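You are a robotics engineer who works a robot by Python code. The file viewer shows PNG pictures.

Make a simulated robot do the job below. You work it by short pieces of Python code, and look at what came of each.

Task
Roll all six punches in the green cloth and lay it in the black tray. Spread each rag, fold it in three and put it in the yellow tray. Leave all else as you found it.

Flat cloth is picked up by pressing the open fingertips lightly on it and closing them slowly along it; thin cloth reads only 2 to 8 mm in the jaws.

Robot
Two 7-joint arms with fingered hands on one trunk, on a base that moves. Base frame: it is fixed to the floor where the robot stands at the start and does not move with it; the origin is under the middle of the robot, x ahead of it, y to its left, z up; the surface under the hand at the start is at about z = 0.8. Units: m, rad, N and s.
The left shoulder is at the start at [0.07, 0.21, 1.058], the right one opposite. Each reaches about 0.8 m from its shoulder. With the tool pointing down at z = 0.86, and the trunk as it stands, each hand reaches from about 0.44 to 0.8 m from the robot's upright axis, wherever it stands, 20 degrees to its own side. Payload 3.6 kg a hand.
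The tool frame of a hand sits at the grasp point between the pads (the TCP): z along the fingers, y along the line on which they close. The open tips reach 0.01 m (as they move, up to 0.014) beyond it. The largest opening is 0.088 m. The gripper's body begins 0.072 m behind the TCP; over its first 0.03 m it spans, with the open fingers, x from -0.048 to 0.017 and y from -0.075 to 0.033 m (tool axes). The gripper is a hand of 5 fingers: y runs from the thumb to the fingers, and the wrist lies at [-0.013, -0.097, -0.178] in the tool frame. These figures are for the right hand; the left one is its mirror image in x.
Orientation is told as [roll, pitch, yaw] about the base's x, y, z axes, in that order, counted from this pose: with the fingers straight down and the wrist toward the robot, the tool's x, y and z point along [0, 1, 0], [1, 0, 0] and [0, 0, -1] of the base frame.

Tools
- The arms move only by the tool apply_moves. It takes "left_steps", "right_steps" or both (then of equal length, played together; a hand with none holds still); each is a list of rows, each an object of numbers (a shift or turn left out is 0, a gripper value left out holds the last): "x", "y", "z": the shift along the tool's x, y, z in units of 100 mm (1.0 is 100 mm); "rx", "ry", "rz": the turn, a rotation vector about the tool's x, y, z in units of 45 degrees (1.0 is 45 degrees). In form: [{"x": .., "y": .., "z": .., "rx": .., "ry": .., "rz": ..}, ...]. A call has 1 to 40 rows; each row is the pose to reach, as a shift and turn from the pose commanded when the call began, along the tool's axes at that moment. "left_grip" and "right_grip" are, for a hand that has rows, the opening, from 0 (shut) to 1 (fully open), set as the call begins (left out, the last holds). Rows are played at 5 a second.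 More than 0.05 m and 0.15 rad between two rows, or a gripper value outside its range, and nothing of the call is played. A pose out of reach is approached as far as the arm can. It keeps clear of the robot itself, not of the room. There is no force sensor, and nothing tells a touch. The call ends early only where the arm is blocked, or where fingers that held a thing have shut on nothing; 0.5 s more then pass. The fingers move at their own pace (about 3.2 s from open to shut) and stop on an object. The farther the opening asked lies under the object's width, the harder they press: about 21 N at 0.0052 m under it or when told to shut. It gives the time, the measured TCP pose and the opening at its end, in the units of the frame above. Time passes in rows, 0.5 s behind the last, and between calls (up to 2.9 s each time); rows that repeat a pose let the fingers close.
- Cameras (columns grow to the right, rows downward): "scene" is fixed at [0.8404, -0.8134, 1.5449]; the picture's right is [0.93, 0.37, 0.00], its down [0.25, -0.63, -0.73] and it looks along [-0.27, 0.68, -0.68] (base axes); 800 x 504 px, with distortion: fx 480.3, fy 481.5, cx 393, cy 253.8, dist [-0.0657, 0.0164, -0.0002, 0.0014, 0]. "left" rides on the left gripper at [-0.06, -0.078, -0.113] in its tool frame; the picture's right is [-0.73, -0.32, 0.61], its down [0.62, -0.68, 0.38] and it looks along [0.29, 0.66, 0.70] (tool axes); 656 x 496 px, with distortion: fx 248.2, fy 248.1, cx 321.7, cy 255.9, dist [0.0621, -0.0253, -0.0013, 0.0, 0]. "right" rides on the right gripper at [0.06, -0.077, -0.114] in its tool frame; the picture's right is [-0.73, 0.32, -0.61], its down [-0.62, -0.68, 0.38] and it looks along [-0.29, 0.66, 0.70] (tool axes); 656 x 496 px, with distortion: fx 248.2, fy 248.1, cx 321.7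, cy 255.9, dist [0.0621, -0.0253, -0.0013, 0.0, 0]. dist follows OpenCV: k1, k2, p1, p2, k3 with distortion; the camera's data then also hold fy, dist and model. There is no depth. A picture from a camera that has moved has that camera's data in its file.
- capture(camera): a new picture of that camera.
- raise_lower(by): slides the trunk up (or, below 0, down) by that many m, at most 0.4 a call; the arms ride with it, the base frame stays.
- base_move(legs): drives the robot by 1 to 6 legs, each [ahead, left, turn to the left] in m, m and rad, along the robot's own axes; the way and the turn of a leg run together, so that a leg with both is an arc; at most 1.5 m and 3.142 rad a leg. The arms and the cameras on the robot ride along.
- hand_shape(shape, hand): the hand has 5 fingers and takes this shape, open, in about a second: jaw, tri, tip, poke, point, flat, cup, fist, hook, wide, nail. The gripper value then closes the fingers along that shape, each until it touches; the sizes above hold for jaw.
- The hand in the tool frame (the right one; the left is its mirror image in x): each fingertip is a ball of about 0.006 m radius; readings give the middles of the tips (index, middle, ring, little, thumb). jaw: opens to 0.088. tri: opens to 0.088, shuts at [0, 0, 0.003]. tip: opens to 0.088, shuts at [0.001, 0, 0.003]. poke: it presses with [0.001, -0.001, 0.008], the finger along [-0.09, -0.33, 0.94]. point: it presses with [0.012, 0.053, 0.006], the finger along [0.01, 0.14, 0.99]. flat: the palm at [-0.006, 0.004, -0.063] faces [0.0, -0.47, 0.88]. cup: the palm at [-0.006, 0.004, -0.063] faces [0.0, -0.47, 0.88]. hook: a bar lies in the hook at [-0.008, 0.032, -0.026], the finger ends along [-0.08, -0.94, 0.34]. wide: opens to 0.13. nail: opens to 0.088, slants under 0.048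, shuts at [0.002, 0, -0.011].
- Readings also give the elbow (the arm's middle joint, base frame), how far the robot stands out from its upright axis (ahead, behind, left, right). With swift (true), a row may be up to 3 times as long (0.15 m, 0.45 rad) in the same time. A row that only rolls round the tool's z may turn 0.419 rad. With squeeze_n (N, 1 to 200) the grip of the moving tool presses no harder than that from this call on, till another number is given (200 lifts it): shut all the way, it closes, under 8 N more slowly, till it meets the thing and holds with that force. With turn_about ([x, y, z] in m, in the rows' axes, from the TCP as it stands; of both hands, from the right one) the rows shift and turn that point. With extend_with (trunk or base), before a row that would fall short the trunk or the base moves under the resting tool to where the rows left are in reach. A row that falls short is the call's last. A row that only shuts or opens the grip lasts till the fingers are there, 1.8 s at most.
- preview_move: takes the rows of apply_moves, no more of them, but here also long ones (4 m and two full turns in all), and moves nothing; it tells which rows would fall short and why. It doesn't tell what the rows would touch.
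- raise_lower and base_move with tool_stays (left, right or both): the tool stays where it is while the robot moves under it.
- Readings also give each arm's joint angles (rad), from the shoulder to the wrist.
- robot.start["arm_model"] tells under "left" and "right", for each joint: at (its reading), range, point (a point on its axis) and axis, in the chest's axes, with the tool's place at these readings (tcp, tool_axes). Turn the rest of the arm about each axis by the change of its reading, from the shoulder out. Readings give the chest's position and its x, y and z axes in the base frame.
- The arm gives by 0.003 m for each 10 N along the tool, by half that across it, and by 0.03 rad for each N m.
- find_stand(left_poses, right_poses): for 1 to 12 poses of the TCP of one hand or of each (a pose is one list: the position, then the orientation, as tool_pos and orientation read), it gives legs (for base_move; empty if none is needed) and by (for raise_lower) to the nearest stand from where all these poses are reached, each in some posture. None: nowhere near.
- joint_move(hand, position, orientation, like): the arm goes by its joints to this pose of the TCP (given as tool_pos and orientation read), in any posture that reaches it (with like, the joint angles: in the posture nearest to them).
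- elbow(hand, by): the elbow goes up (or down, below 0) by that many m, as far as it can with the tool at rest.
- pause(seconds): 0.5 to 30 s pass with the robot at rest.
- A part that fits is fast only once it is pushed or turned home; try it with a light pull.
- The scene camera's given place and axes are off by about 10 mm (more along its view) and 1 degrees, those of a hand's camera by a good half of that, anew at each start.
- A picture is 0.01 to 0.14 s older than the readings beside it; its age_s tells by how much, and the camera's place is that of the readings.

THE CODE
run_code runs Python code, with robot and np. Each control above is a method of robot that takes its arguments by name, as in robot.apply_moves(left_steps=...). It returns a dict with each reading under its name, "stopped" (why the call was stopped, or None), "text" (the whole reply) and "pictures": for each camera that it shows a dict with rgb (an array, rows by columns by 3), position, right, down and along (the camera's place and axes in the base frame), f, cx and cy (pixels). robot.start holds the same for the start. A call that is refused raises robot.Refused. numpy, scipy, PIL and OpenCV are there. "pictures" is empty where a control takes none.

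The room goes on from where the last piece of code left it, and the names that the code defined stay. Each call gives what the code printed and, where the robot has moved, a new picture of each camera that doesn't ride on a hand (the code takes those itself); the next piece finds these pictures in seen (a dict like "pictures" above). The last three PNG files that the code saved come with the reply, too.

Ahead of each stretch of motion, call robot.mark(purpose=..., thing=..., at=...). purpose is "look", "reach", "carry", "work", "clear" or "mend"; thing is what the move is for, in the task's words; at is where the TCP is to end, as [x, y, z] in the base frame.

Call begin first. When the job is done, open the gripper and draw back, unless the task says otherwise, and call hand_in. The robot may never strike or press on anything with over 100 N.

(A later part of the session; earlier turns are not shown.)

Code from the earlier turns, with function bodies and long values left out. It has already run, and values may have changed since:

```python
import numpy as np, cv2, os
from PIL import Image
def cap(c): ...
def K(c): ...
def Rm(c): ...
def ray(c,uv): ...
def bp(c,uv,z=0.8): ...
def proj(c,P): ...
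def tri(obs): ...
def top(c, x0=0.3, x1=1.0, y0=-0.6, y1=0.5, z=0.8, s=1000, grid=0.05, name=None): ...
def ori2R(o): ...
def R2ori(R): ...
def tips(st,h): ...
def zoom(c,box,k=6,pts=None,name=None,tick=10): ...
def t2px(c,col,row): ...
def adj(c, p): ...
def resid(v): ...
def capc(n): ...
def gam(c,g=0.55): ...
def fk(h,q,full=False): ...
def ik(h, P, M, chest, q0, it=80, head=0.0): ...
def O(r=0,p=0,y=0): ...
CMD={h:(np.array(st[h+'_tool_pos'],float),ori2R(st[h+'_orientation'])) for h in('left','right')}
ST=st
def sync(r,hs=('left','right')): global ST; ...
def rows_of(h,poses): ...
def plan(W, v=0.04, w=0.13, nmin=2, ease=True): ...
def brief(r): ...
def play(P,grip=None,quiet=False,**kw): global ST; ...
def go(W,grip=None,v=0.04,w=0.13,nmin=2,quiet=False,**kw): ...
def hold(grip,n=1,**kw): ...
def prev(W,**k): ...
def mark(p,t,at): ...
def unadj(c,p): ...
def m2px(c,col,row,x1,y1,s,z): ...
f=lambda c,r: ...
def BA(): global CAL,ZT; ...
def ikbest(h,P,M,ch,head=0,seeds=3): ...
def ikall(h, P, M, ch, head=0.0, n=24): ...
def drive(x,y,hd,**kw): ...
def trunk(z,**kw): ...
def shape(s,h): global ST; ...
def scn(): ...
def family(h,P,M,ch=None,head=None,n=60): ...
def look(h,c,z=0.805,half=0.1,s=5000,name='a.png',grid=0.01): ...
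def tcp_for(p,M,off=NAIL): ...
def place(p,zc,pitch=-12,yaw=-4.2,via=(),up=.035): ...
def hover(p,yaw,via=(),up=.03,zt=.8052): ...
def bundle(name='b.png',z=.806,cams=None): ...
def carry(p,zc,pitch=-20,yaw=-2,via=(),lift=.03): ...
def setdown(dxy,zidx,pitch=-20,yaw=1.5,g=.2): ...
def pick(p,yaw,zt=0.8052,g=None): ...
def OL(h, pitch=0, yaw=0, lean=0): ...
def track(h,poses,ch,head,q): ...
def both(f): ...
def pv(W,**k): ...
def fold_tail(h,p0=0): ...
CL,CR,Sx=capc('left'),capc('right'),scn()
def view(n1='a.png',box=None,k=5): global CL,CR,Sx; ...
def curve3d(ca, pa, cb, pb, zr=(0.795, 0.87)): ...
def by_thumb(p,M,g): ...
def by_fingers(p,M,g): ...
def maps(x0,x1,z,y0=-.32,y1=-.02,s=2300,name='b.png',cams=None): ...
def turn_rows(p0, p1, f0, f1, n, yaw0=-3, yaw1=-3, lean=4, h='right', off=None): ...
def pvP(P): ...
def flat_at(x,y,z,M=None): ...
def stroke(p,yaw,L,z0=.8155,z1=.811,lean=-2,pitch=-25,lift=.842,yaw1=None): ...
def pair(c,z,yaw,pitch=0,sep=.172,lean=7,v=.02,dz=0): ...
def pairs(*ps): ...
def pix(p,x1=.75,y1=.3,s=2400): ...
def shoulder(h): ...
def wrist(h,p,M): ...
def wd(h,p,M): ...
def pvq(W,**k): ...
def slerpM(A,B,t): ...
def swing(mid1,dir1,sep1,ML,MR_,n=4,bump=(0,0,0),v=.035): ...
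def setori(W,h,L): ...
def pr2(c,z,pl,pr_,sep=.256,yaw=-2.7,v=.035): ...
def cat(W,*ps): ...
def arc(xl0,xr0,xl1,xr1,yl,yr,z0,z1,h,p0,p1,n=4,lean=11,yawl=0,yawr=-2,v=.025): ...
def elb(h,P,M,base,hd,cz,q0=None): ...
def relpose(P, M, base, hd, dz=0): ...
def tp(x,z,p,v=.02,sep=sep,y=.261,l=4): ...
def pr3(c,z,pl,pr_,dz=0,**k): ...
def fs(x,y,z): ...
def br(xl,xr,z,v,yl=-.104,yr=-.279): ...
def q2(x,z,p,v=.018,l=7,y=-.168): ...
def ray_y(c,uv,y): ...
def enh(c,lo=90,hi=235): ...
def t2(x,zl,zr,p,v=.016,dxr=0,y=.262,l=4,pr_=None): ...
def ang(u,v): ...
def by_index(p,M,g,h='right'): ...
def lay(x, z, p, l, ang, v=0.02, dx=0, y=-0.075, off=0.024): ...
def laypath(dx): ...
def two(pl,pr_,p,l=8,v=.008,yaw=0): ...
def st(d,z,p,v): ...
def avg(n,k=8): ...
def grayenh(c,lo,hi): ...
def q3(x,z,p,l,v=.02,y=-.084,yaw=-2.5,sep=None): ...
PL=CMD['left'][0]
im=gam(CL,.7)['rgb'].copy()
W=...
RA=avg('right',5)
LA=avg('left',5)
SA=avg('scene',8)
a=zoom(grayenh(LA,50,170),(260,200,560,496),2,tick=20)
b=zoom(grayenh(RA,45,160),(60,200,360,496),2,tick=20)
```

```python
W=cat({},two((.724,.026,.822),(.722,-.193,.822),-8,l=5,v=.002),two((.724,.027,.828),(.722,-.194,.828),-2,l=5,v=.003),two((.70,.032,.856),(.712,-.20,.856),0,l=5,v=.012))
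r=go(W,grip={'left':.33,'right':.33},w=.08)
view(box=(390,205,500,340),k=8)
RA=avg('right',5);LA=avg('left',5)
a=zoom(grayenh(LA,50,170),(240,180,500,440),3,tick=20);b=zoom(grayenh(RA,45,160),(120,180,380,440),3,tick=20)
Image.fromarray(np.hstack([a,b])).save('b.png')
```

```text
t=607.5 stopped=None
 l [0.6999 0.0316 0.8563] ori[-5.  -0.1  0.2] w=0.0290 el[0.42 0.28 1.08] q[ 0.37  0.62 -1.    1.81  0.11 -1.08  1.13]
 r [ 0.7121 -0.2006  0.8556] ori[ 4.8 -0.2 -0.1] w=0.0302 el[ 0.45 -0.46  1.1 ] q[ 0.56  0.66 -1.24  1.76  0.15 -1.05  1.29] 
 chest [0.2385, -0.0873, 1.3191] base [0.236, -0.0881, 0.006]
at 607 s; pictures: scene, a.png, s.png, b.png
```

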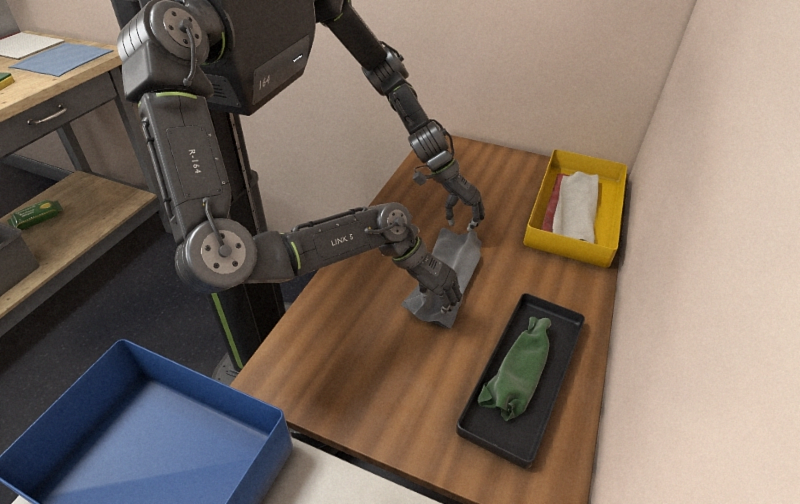

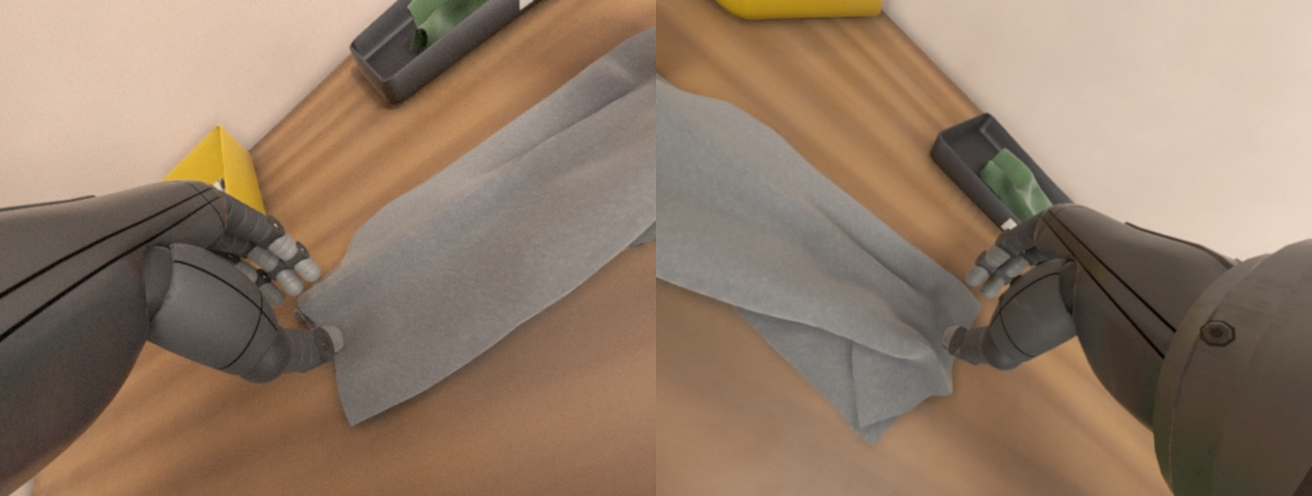

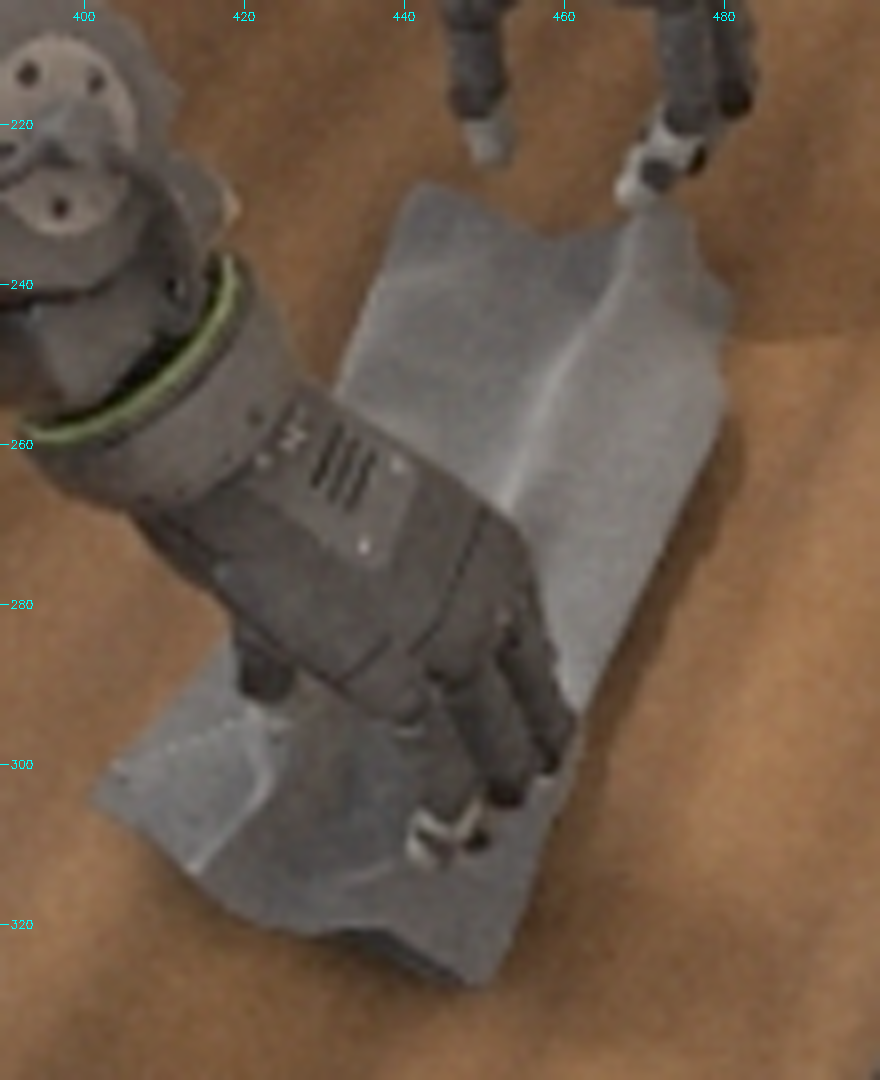

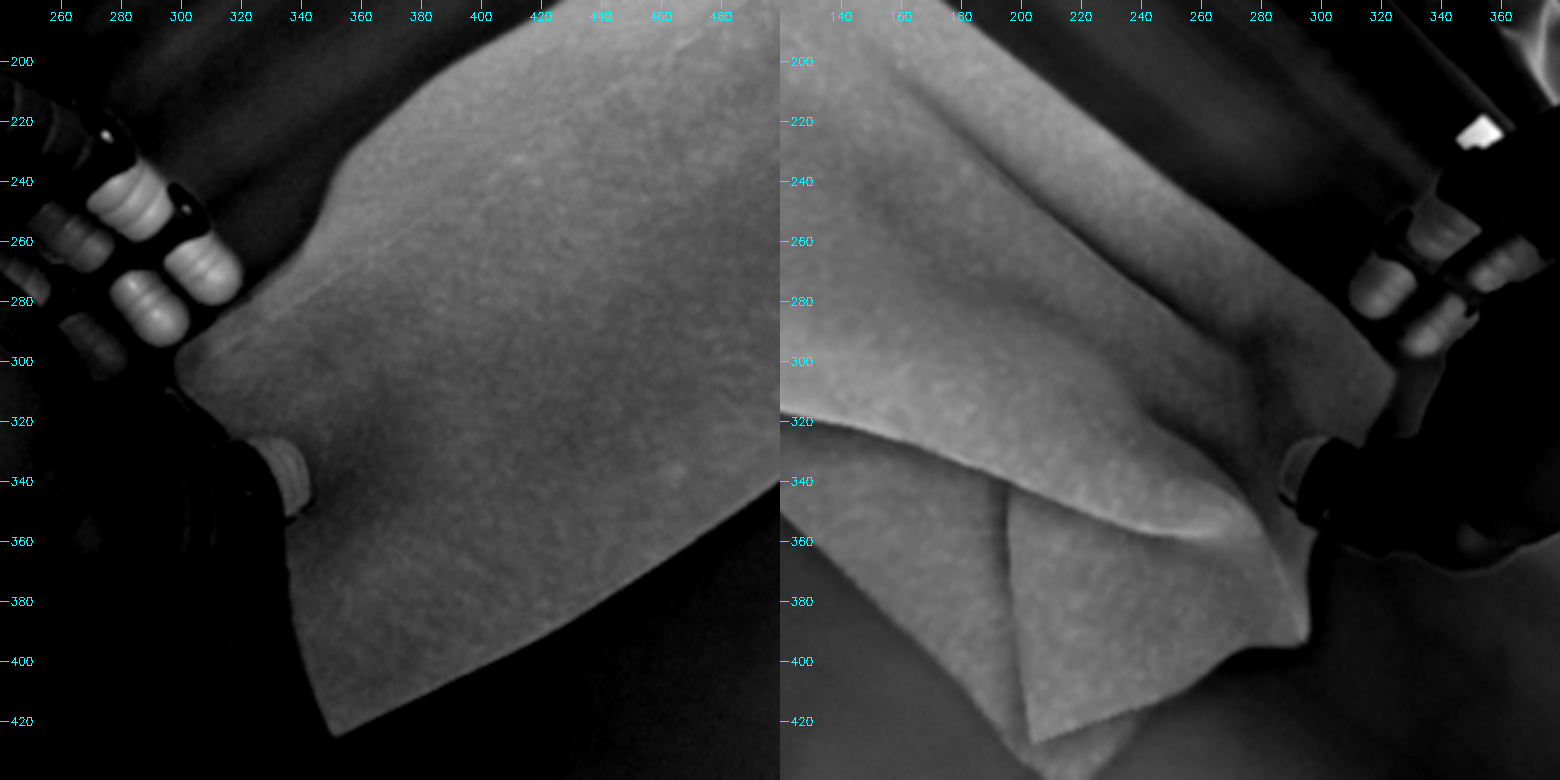

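```python
SA=avg('scene',8)
zoom(grayenh(SA,50,135),(394,280,464,334),14,name='s.png')
print('A',tri([(SA,(404.5,300.5)),(RA,(203,427))]))
print('side ridge end',tri([(SA,(414,313)),(RA,(296,393))]))
print('nose',curve3d(SA,[(423.5,297),(423,302),(420.5,306),(417,309.5)],RA,[(200,340),(235,353),(260,358),(272,350),(283,365),(296,393)],zr=(.8,.85)).round(3))
for z in(.81,.82):print(z,[bp(RA,uv,z).round(3).tolist() for uv in[(160,326),(200,340),(235,353),(260,358),(275,345),(243,318),(270,290),(325,305),(298,360)]])
print('L corner',tri([(SA,(442.5,227.5)),(LA,(351,425))]))
print([bp(LA,uv,.806).round(3).tolist() for uv in[(351,425),(385,408),(425,390),(500,340),(336,370),(334,345)]])
```

```text
A (array([ 0.6425, -0.1886,  0.8016]), [array([-0.4, -0. ]), array([ 0.6, -1.9])])
side ridge end (array([ 0.6758, -0.2266,  0.8178]), [array([-0.2,  0. ]), array([ 0.1, -1. ])])
nose [[ 0.678 -0.168  0.806  0.072]
 [ 0.686 -0.2    0.826  0.029]
 [ 0.684 -0.209  0.823  0.122]
 [ 0.68  -0.218  0.82   0.197]]
0.81 [[0.672, -0.137, 0.81], [0.676, -0.159, 0.81], [0.679, -0.181, 0.81], [0.684, -0.197, 0.81], [0.696, -0.203, 0.81], [0.7, -0.174, 0.81], [0.729, -0.179, 0.81], [0.747, -0.227, 0.81], [0.696, -0.223, 0.81]]
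0.82 [[0.67, -0.138, 0.82], [0.673, -0.159, 0.82], [0.676, -0.18, 0.82], [0.681, -0.195, 0.82], [0.693, -0.2, 0.82], [0.696, -0.172, 0.82], [0.724, -0.178, 0.82], [0.74, -0.222, 0.82], [0.692, -0.219, 0.82]]
L corner (array([0.6527, 0.0588, 0.8083]), [array([-0.3,  0.1]), array([-1.2, -0.9])])
[[0.652, 0.059, 0.806], [0.652, 0.037, 0.806], [0.65, 0.013, 0.806], [0.654, -0.031, 0.806], [0.682, 0.056, 0.806], [0.696, 0.051, 0.806]]
at 607 s; pictures: s.png
```

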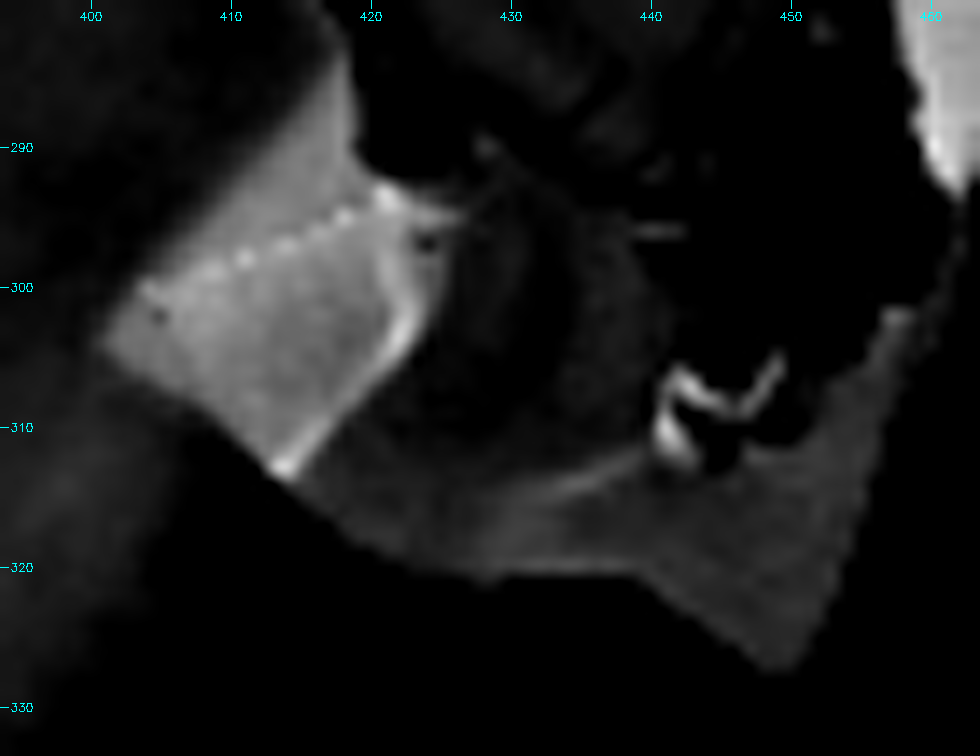

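```python
ML=OL('left',-7,0,4);MR=OL('right',6,0,4)
pl=np.array([.662,.037,.8112]);pr_=by_index((.730,-.201,.8078),MR,.30);print(pr_)
W={'left':[(pl+[.002,0,.026],ML,.012),(pl,ML,.006)],'right':[(pr_+[0,0,.026],MR,.012),(pr_,MR,.006)]}
mark('reach','grey rag',pl)
r=go(W,grip={'left':.33,'right':.29})
view(box=(390,205,500,340),k=8)
print(tips(ST,'left').round(4));print(tips(ST,'right').round(4))
```

```text
[ 0.7112 -0.2062  0.8124]
t=609.7 stopped=None
 l [0.6619 0.0366 0.8122] ori[-4.1 -7.1  0.2] w=0.0293 el[0.37 0.28 1.06] q[ 0.2   0.62 -1.03  1.78 -0.24 -0.94  1.31]
 r [ 0.7114 -0.2069  0.8133] ori[ 4.1  5.9 -0.1] w=0.0267 el[ 0.46 -0.45  1.1 ] q[ 0.57  0.6  -1.25  1.58  0.26 -0.98  1.21] 
 chest [0.2378, -0.0871, 1.3199] base [0.236, -0.0881, 0.006]
[[0.6832 0.0319 0.8127]
 [0.6827 0.0455 0.8109]
 [0.6826 0.059  0.8131]
 [0.6836 0.0727 0.8221]
 [0.6413 0.0357 0.8074]]
[[ 0.7293 -0.2018  0.8087]
 [ 0.729  -0.2162  0.8078]
 [ 0.7299 -0.2291  0.8096]
 [ 0.7328 -0.2444  0.8187]
 [ 0.6929 -0.2069  0.8137]]
at 610 s; pictures: scene, a.png, s.png
```

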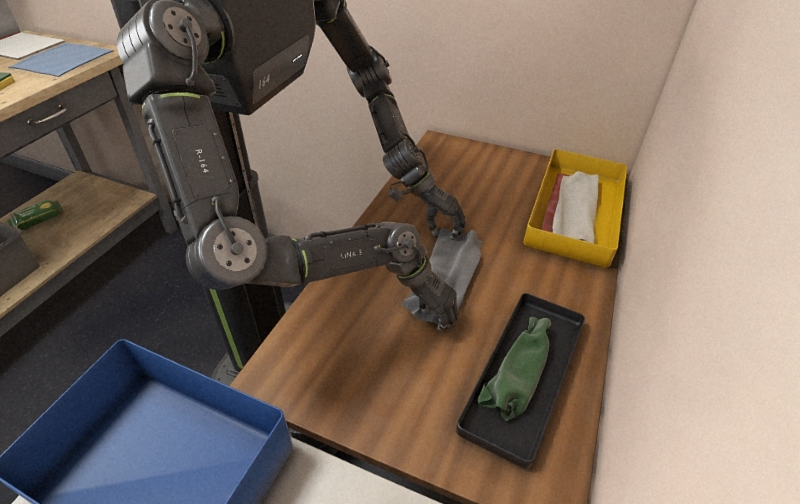

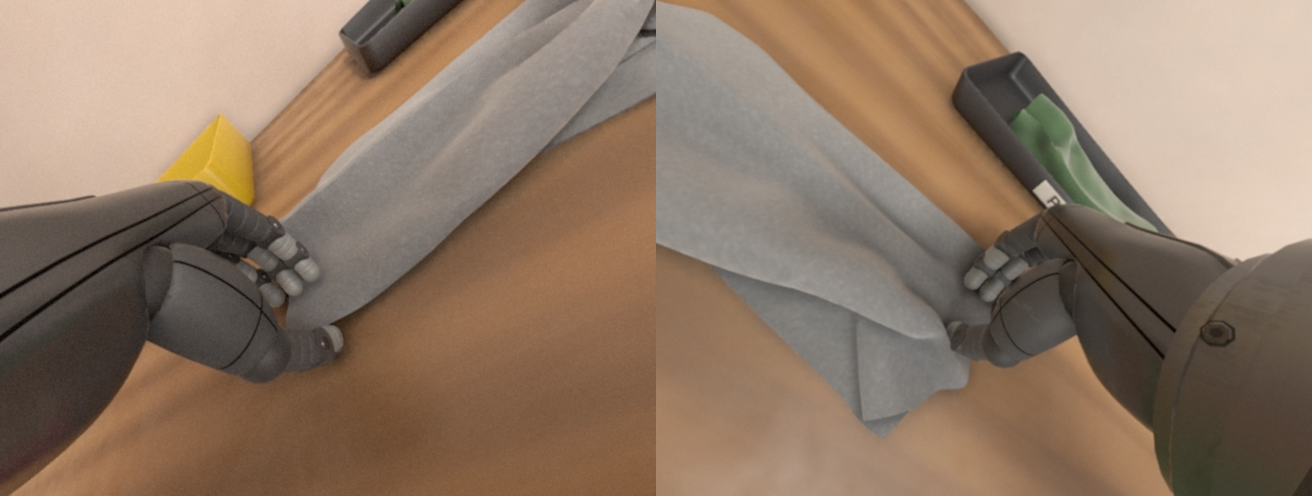

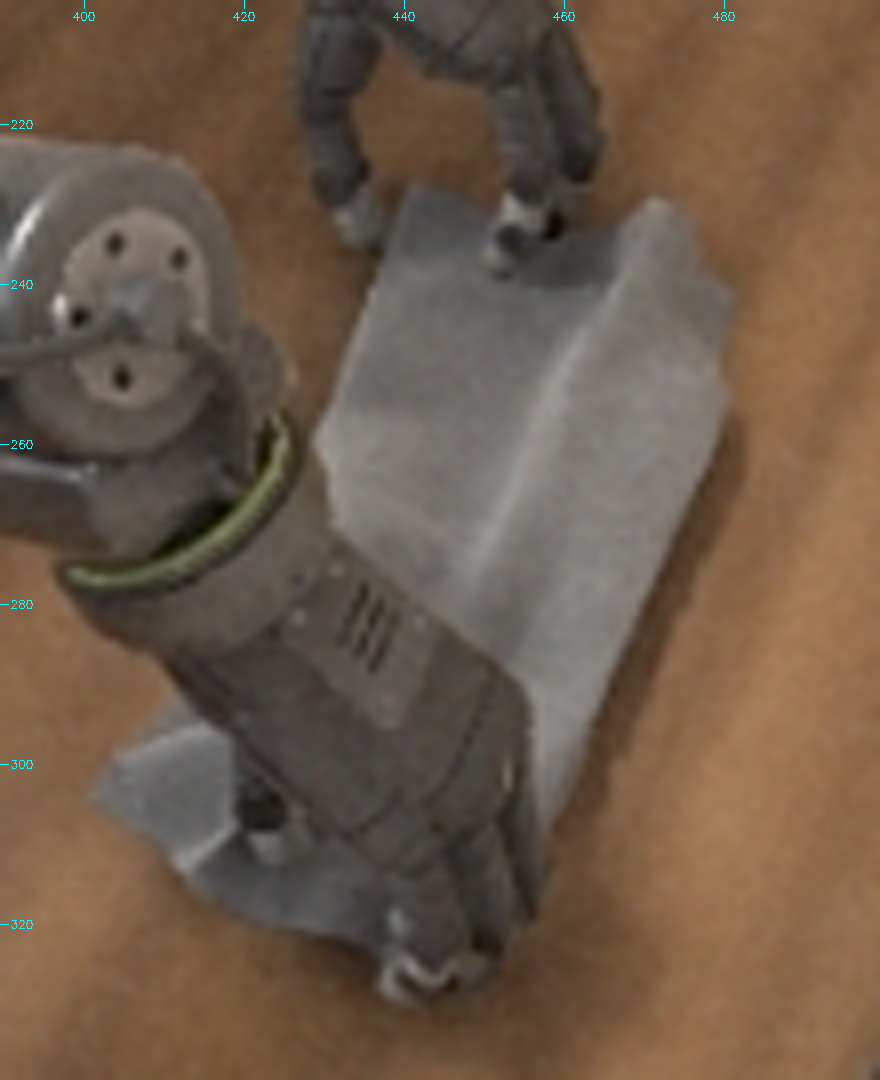

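```python
MR2=OL('right',3,0,4);ML2=OL('left',-4,0,4)
pr2_=np.array([.7235,-.2062,.8108]);pl2=np.array([.662,.037,.8102])
P={'left':[(pl2,ML2)]*7,'right':[(CMD['right'][0]+(pr2_-CMD['right'][0])*np.array([min(1,(i+1)/5),1,1]),MR2) for i in range(7)]}
r=play(P,{'left':0,'right':0},True,squeeze_n=9)
W=cat({},two((.664,.035,.83),(.72,-.205,.83),0,l=5,v=.007,yaw=4),two((.67,.036,.868),(.712,-.206,.868),-3,l=6,v=.012,yaw=4))
mark('carry','grey rag',[.92,.38,.845])
r=go(W)
view(box=(390,185,500,330),k=7)
```

```text
t=613.9 stopped=None
 l [0.6698 0.0353 0.8681] ori[-5.9 -3.   4.1] w=0.0006 el[0.39 0.29 1.08] q[ 0.28  0.67 -1.    1.95 -0.03 -1.14  1.26]
 r [ 0.7125 -0.2064  0.8676] ori[ 6.  -2.9  3.9] w=0.0000 el[ 0.45 -0.48  1.11] q[ 0.55  0.71 -1.22  1.81  0.14 -0.97  1.25] 
 chest [0.2385, -0.0873, 1.3195] base [0.236, -0.0881, 0.006]
at 614 s; pictures: scene, a.png, s.png
```

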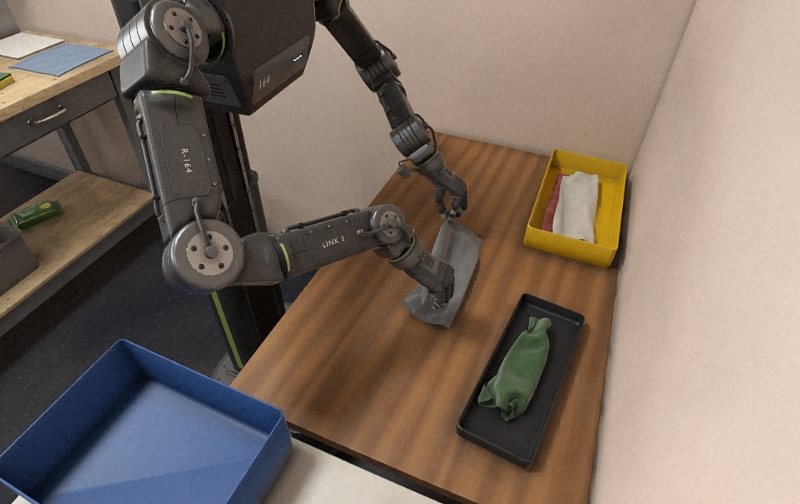

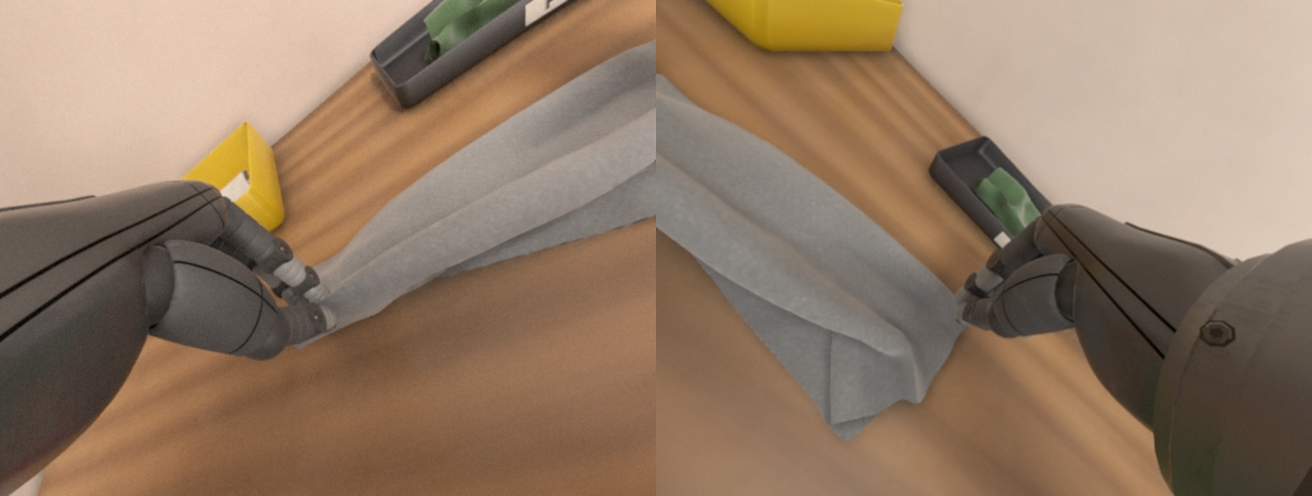

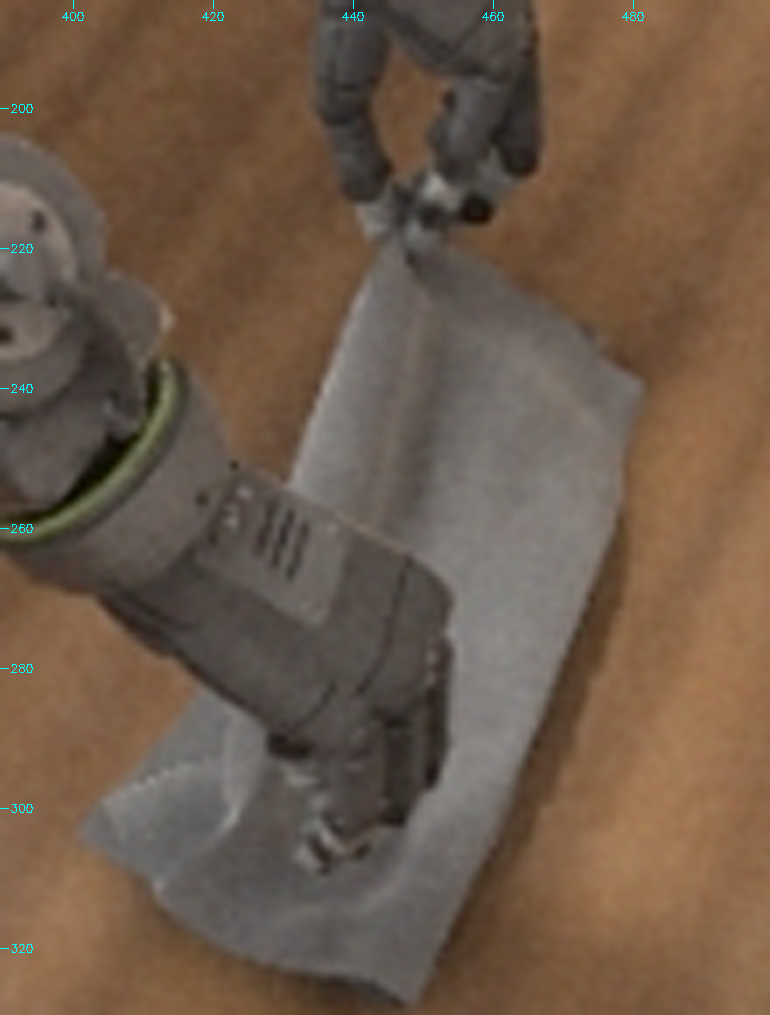

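```python
RA=avg('right',5);SA=avg('scene',8)
zoom(grayenh(RA,45,160),(140,250,340,450),5,tick=20,name='b.png')
zoom(grayenh(SA,50,135),(394,280,464,334),14,name='s.png')
print('A',tri([(SA,(404.5,300)),(RA,(176,424))]))
print('side ridge end',tri([(SA,(412,311)),(RA,(264,402))]))
print('ridge',curve3d(SA,[(422,295),(423,301),(420,305),(416,308.5)],RA,[(200,322),(235,335),(253,345),(259,370),(264,402)],zr=(.8,.85)).round(3))
print(bp(SA,(449,328),.805).round(3),bp(SA,(425,322),.805).round(3))
```

```text
A (array([ 0.6413, -0.1861,  0.7998]), [array([-0.6,  0. ]), array([ 0.9, -2.5])])
side ridge end (array([ 0.6695, -0.2214,  0.8154]), [array([-0.5,  0.1]), array([ 0.3, -1.8])])
ridge [[ 0.681 -0.194  0.84   0.244]
 [ 0.685 -0.198  0.827  0.152]
 [ 0.682 -0.205  0.821  0.207]
 [ 0.676 -0.213  0.817  0.106]]
[ 0.75  -0.228  0.805] [ 0.701 -0.23   0.805]
at 617 s; pictures: b.png, s.png
```

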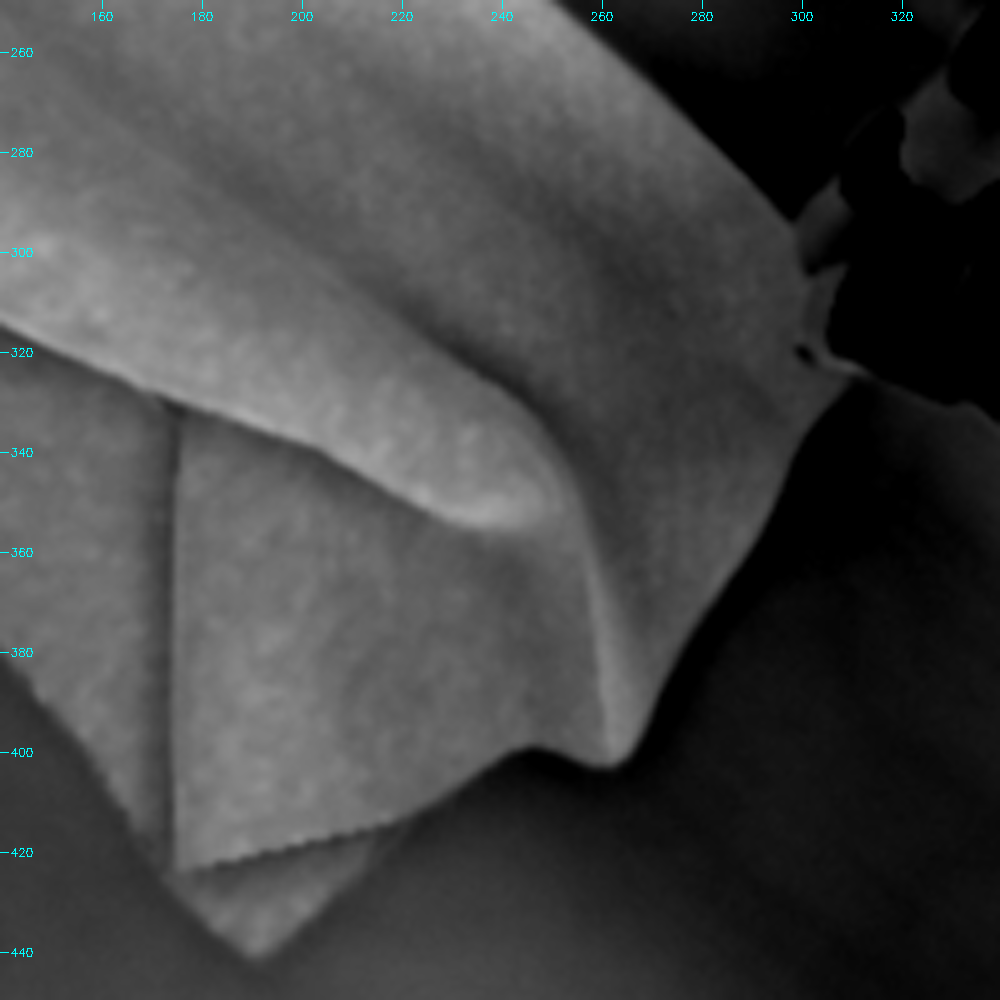

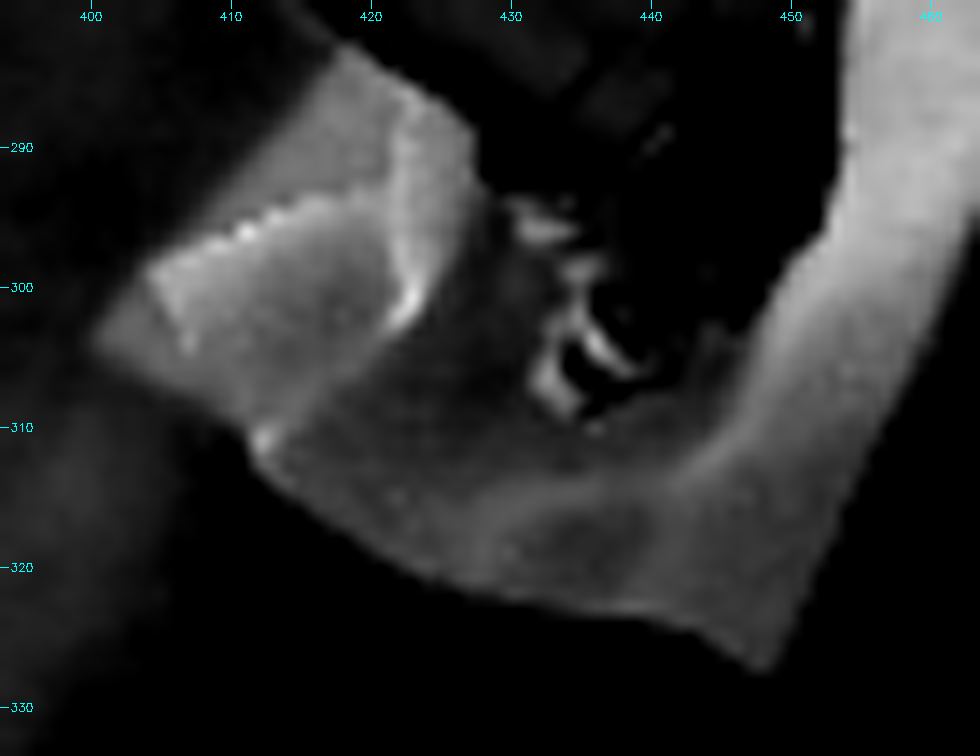

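```python
g=.47;MR=OL('right',3,0,4)
pr_=by_index((.7215,-.192,.8082),MR,g);print(pr_)
ML=CMD['left'][1]
W={'right':[(pr_+[0,0,.04],MR,.005),(pr_,MR,.007)],'left':[(np.array([.672,.031,.862]),ML,.005),(np.array([.674,.029,.855]),ML,.007)]}
mark('mend','grey rag',pr_)
r=go(W,grip={'right':g},nmin=6)
view(box=(390,205,500,340),k=8)
print(tips(ST,'right').round(4))
```

```text
[ 0.695  -0.1972  0.8122]
t=619.9 stopped=None
 l [0.6741 0.029  0.8553] ori[-5.9 -3.   4. ] w=0.0006 el[0.39 0.28 1.07] q[ 0.28  0.63 -1.    1.89 -0.05 -1.11  1.26]
 r [ 0.6951 -0.1973  0.8132] ori[4.  3.  0.2] w=0.0397 el[ 0.45 -0.45  1.09] q[ 0.52  0.61 -1.26  1.65  0.14 -1.    1.29] 
 chest [0.238, -0.087, 1.3198] base [0.236, -0.0881, 0.006]
[[ 0.7217 -0.1925  0.8071]
 [ 0.7215 -0.2065  0.808 ]
 [ 0.7214 -0.2203  0.8099]
 [ 0.7241 -0.2343  0.8198]
 [ 0.667  -0.1985  0.8117]]
at 620 s; pictures: scene, a.png, s.png
```

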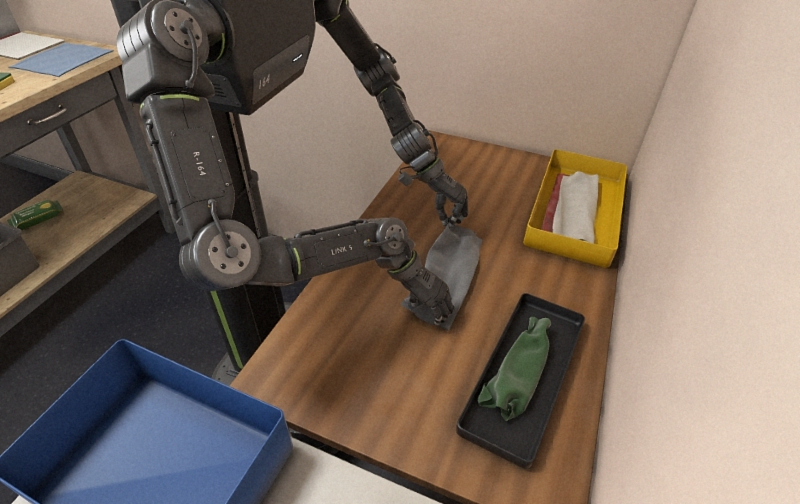

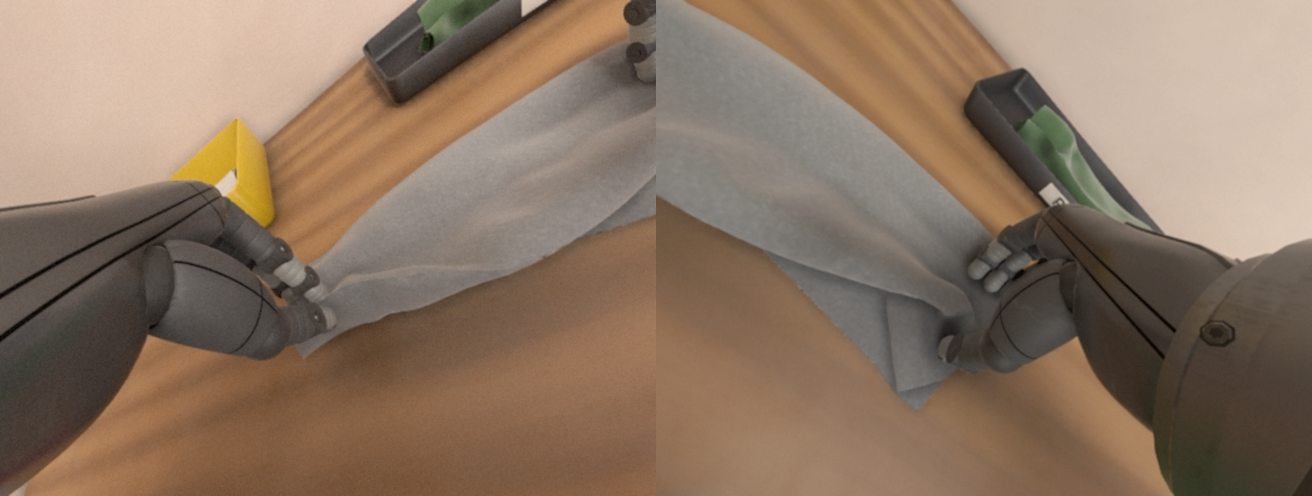

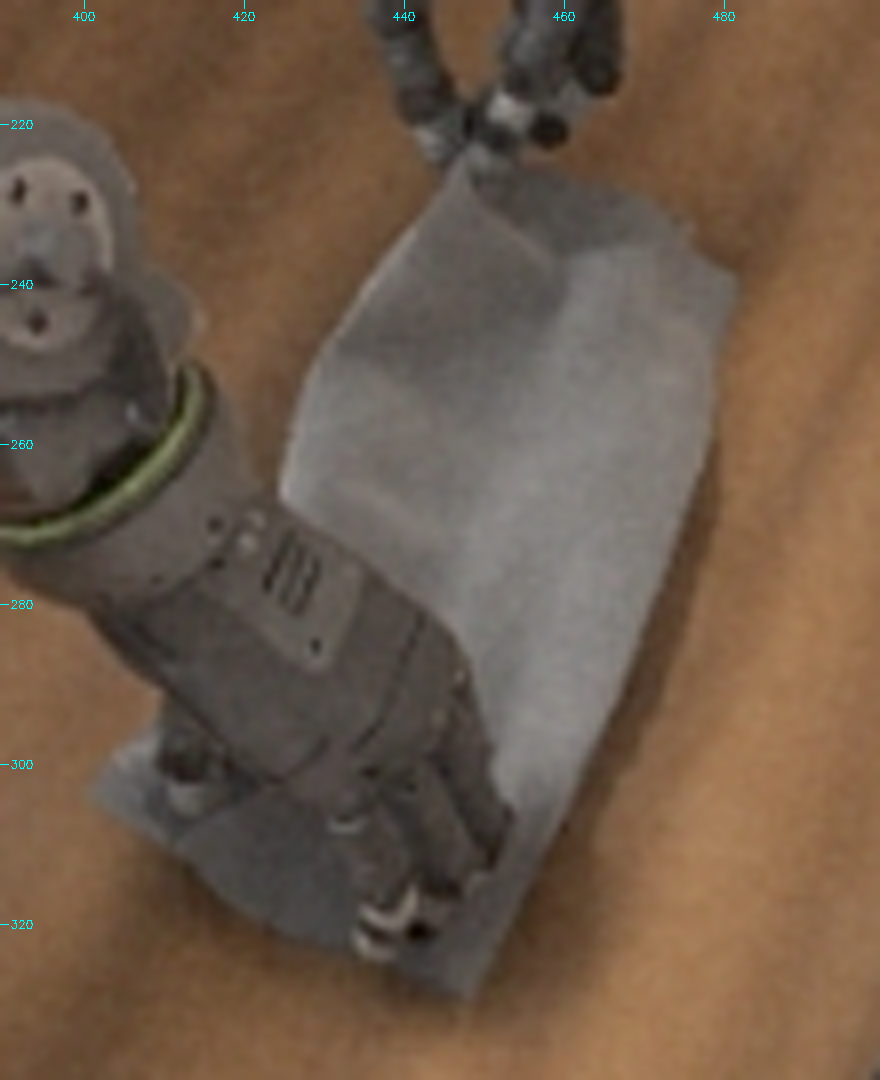

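```python
p0=CMD['right'][0].copy()
P={'right':[(p0+np.array([-.012*min(1,(i+1)/8),0,0]),MR) for i in range(10)]}
r=play(P,{'right':0},True,squeeze_n=9)
W=cat({},two((.676,.031,.862),(.684,-.199,.835),0,l=5,v=.008,yaw=2),two((.682,.034,.90),(.686,-.201,.895),-4,l=7,v=.014,yaw=1))
mark('carry','grey rag',[.92,.38,.845])
r=go(W)
view(box=(390,165,500,330),k=6)
```

```text
t=624.7 stopped=None
 l [0.6824 0.0334 0.9005] ori[-6.8 -3.8  1.2] w=0.0006 el[0.4  0.3  1.09] q[ 0.32  0.7  -0.96  2.01  0.06 -1.15  1.18]
 r [ 0.6867 -0.2012  0.8946] ori[ 7.2 -4.   1.1] w=0.0000 el[ 0.43 -0.49  1.11] q[ 0.51  0.76 -1.21  1.98  0.09 -1.09  1.34] 
 chest [0.2385, -0.0873, 1.3193] base [0.236, -0.0881, 0.006]
at 625 s; pictures: scene, a.png, s.png
```

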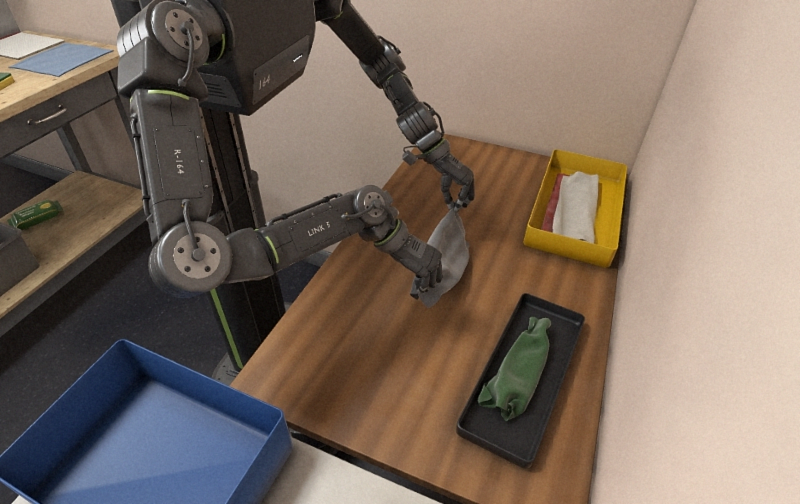

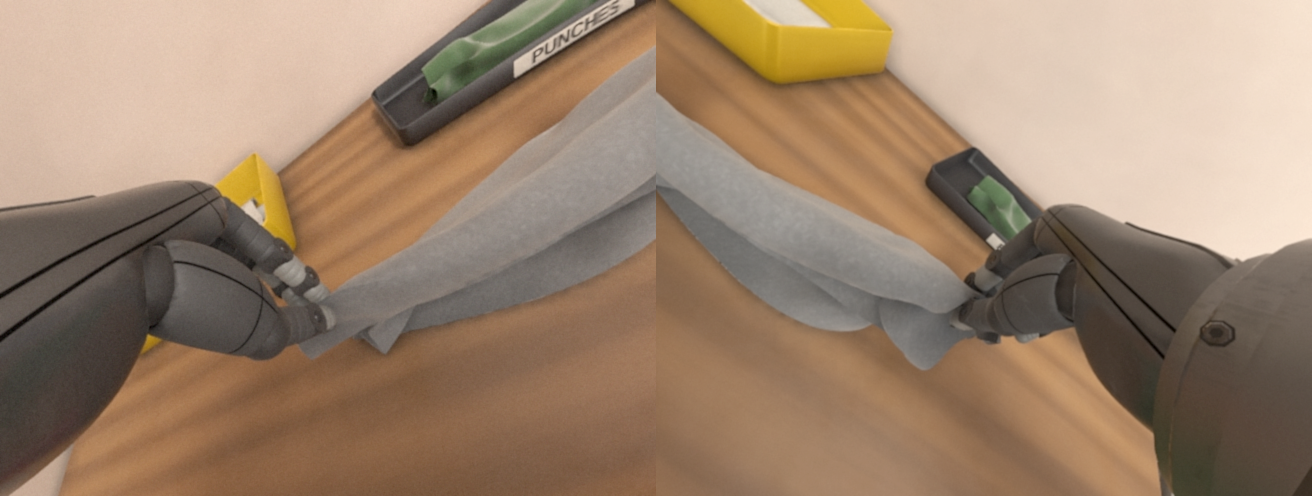

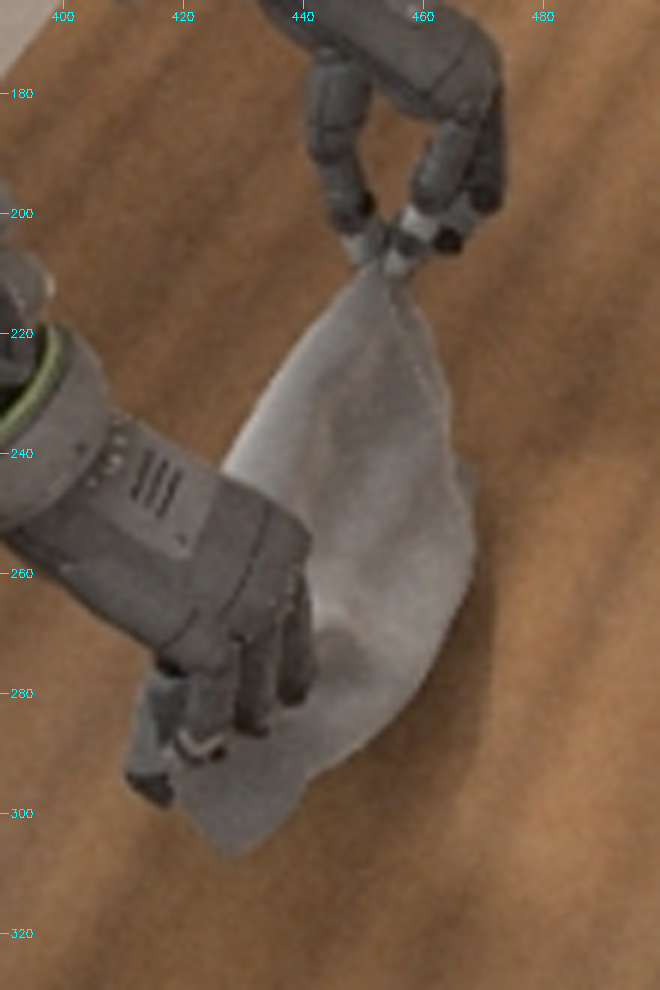

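```python
mark('mend','grey rag',[.665,-.203,.86])
ML=OL('left',-6,1,7);MR=OL('right',-8,0,5)
W={'left':[(np.array([.668,.034,.89]),ML,.012),(np.array([.655,.032,.88]),ML,.01),(np.array([.657,.032,.878]),ML,.008)],
   'right':[(np.array([.668,-.201,.868]),MR,.012),(np.array([.654,-.201,.842]),MR,.01),(np.array([.660,-.201,.828]),OL('right',0,0,5),.006)]}
r=go(W,quiet=True)
MR=OL('right',0,0,5)
r=go({'right':[(np.array([.660,-.201,.829]),MR,.0003),(np.array([.660,-.201,.856]),MR,.009)]},grip={'right':.36})
view(box=(370,185,490,330),k=7)
RA=avg('right',5)
zoom(grayenh(RA,45,160),(140,230,360,450),4,tick=20,name='b.png')
```

```text
t=630.3 stopped=None
 l [0.657  0.0317 0.8785] ori[-7.1 -5.9  1.2] w=0.0006 el[0.38 0.3  1.08] q[ 0.23  0.71 -1.    2.02 -0.09 -1.1   1.27]
 r [ 0.6603 -0.2015  0.8561] ori[5.1 0.  0.2] w=0.0319 el[ 0.42 -0.48  1.1 ] q[ 0.46  0.72 -1.24  1.92  0.06 -1.11  1.36] 
 chest [0.2383, -0.0872, 1.3195] base [0.236, -0.0881, 0.006]
at 630 s; pictures: scene, a.png, s.png, b.png
```

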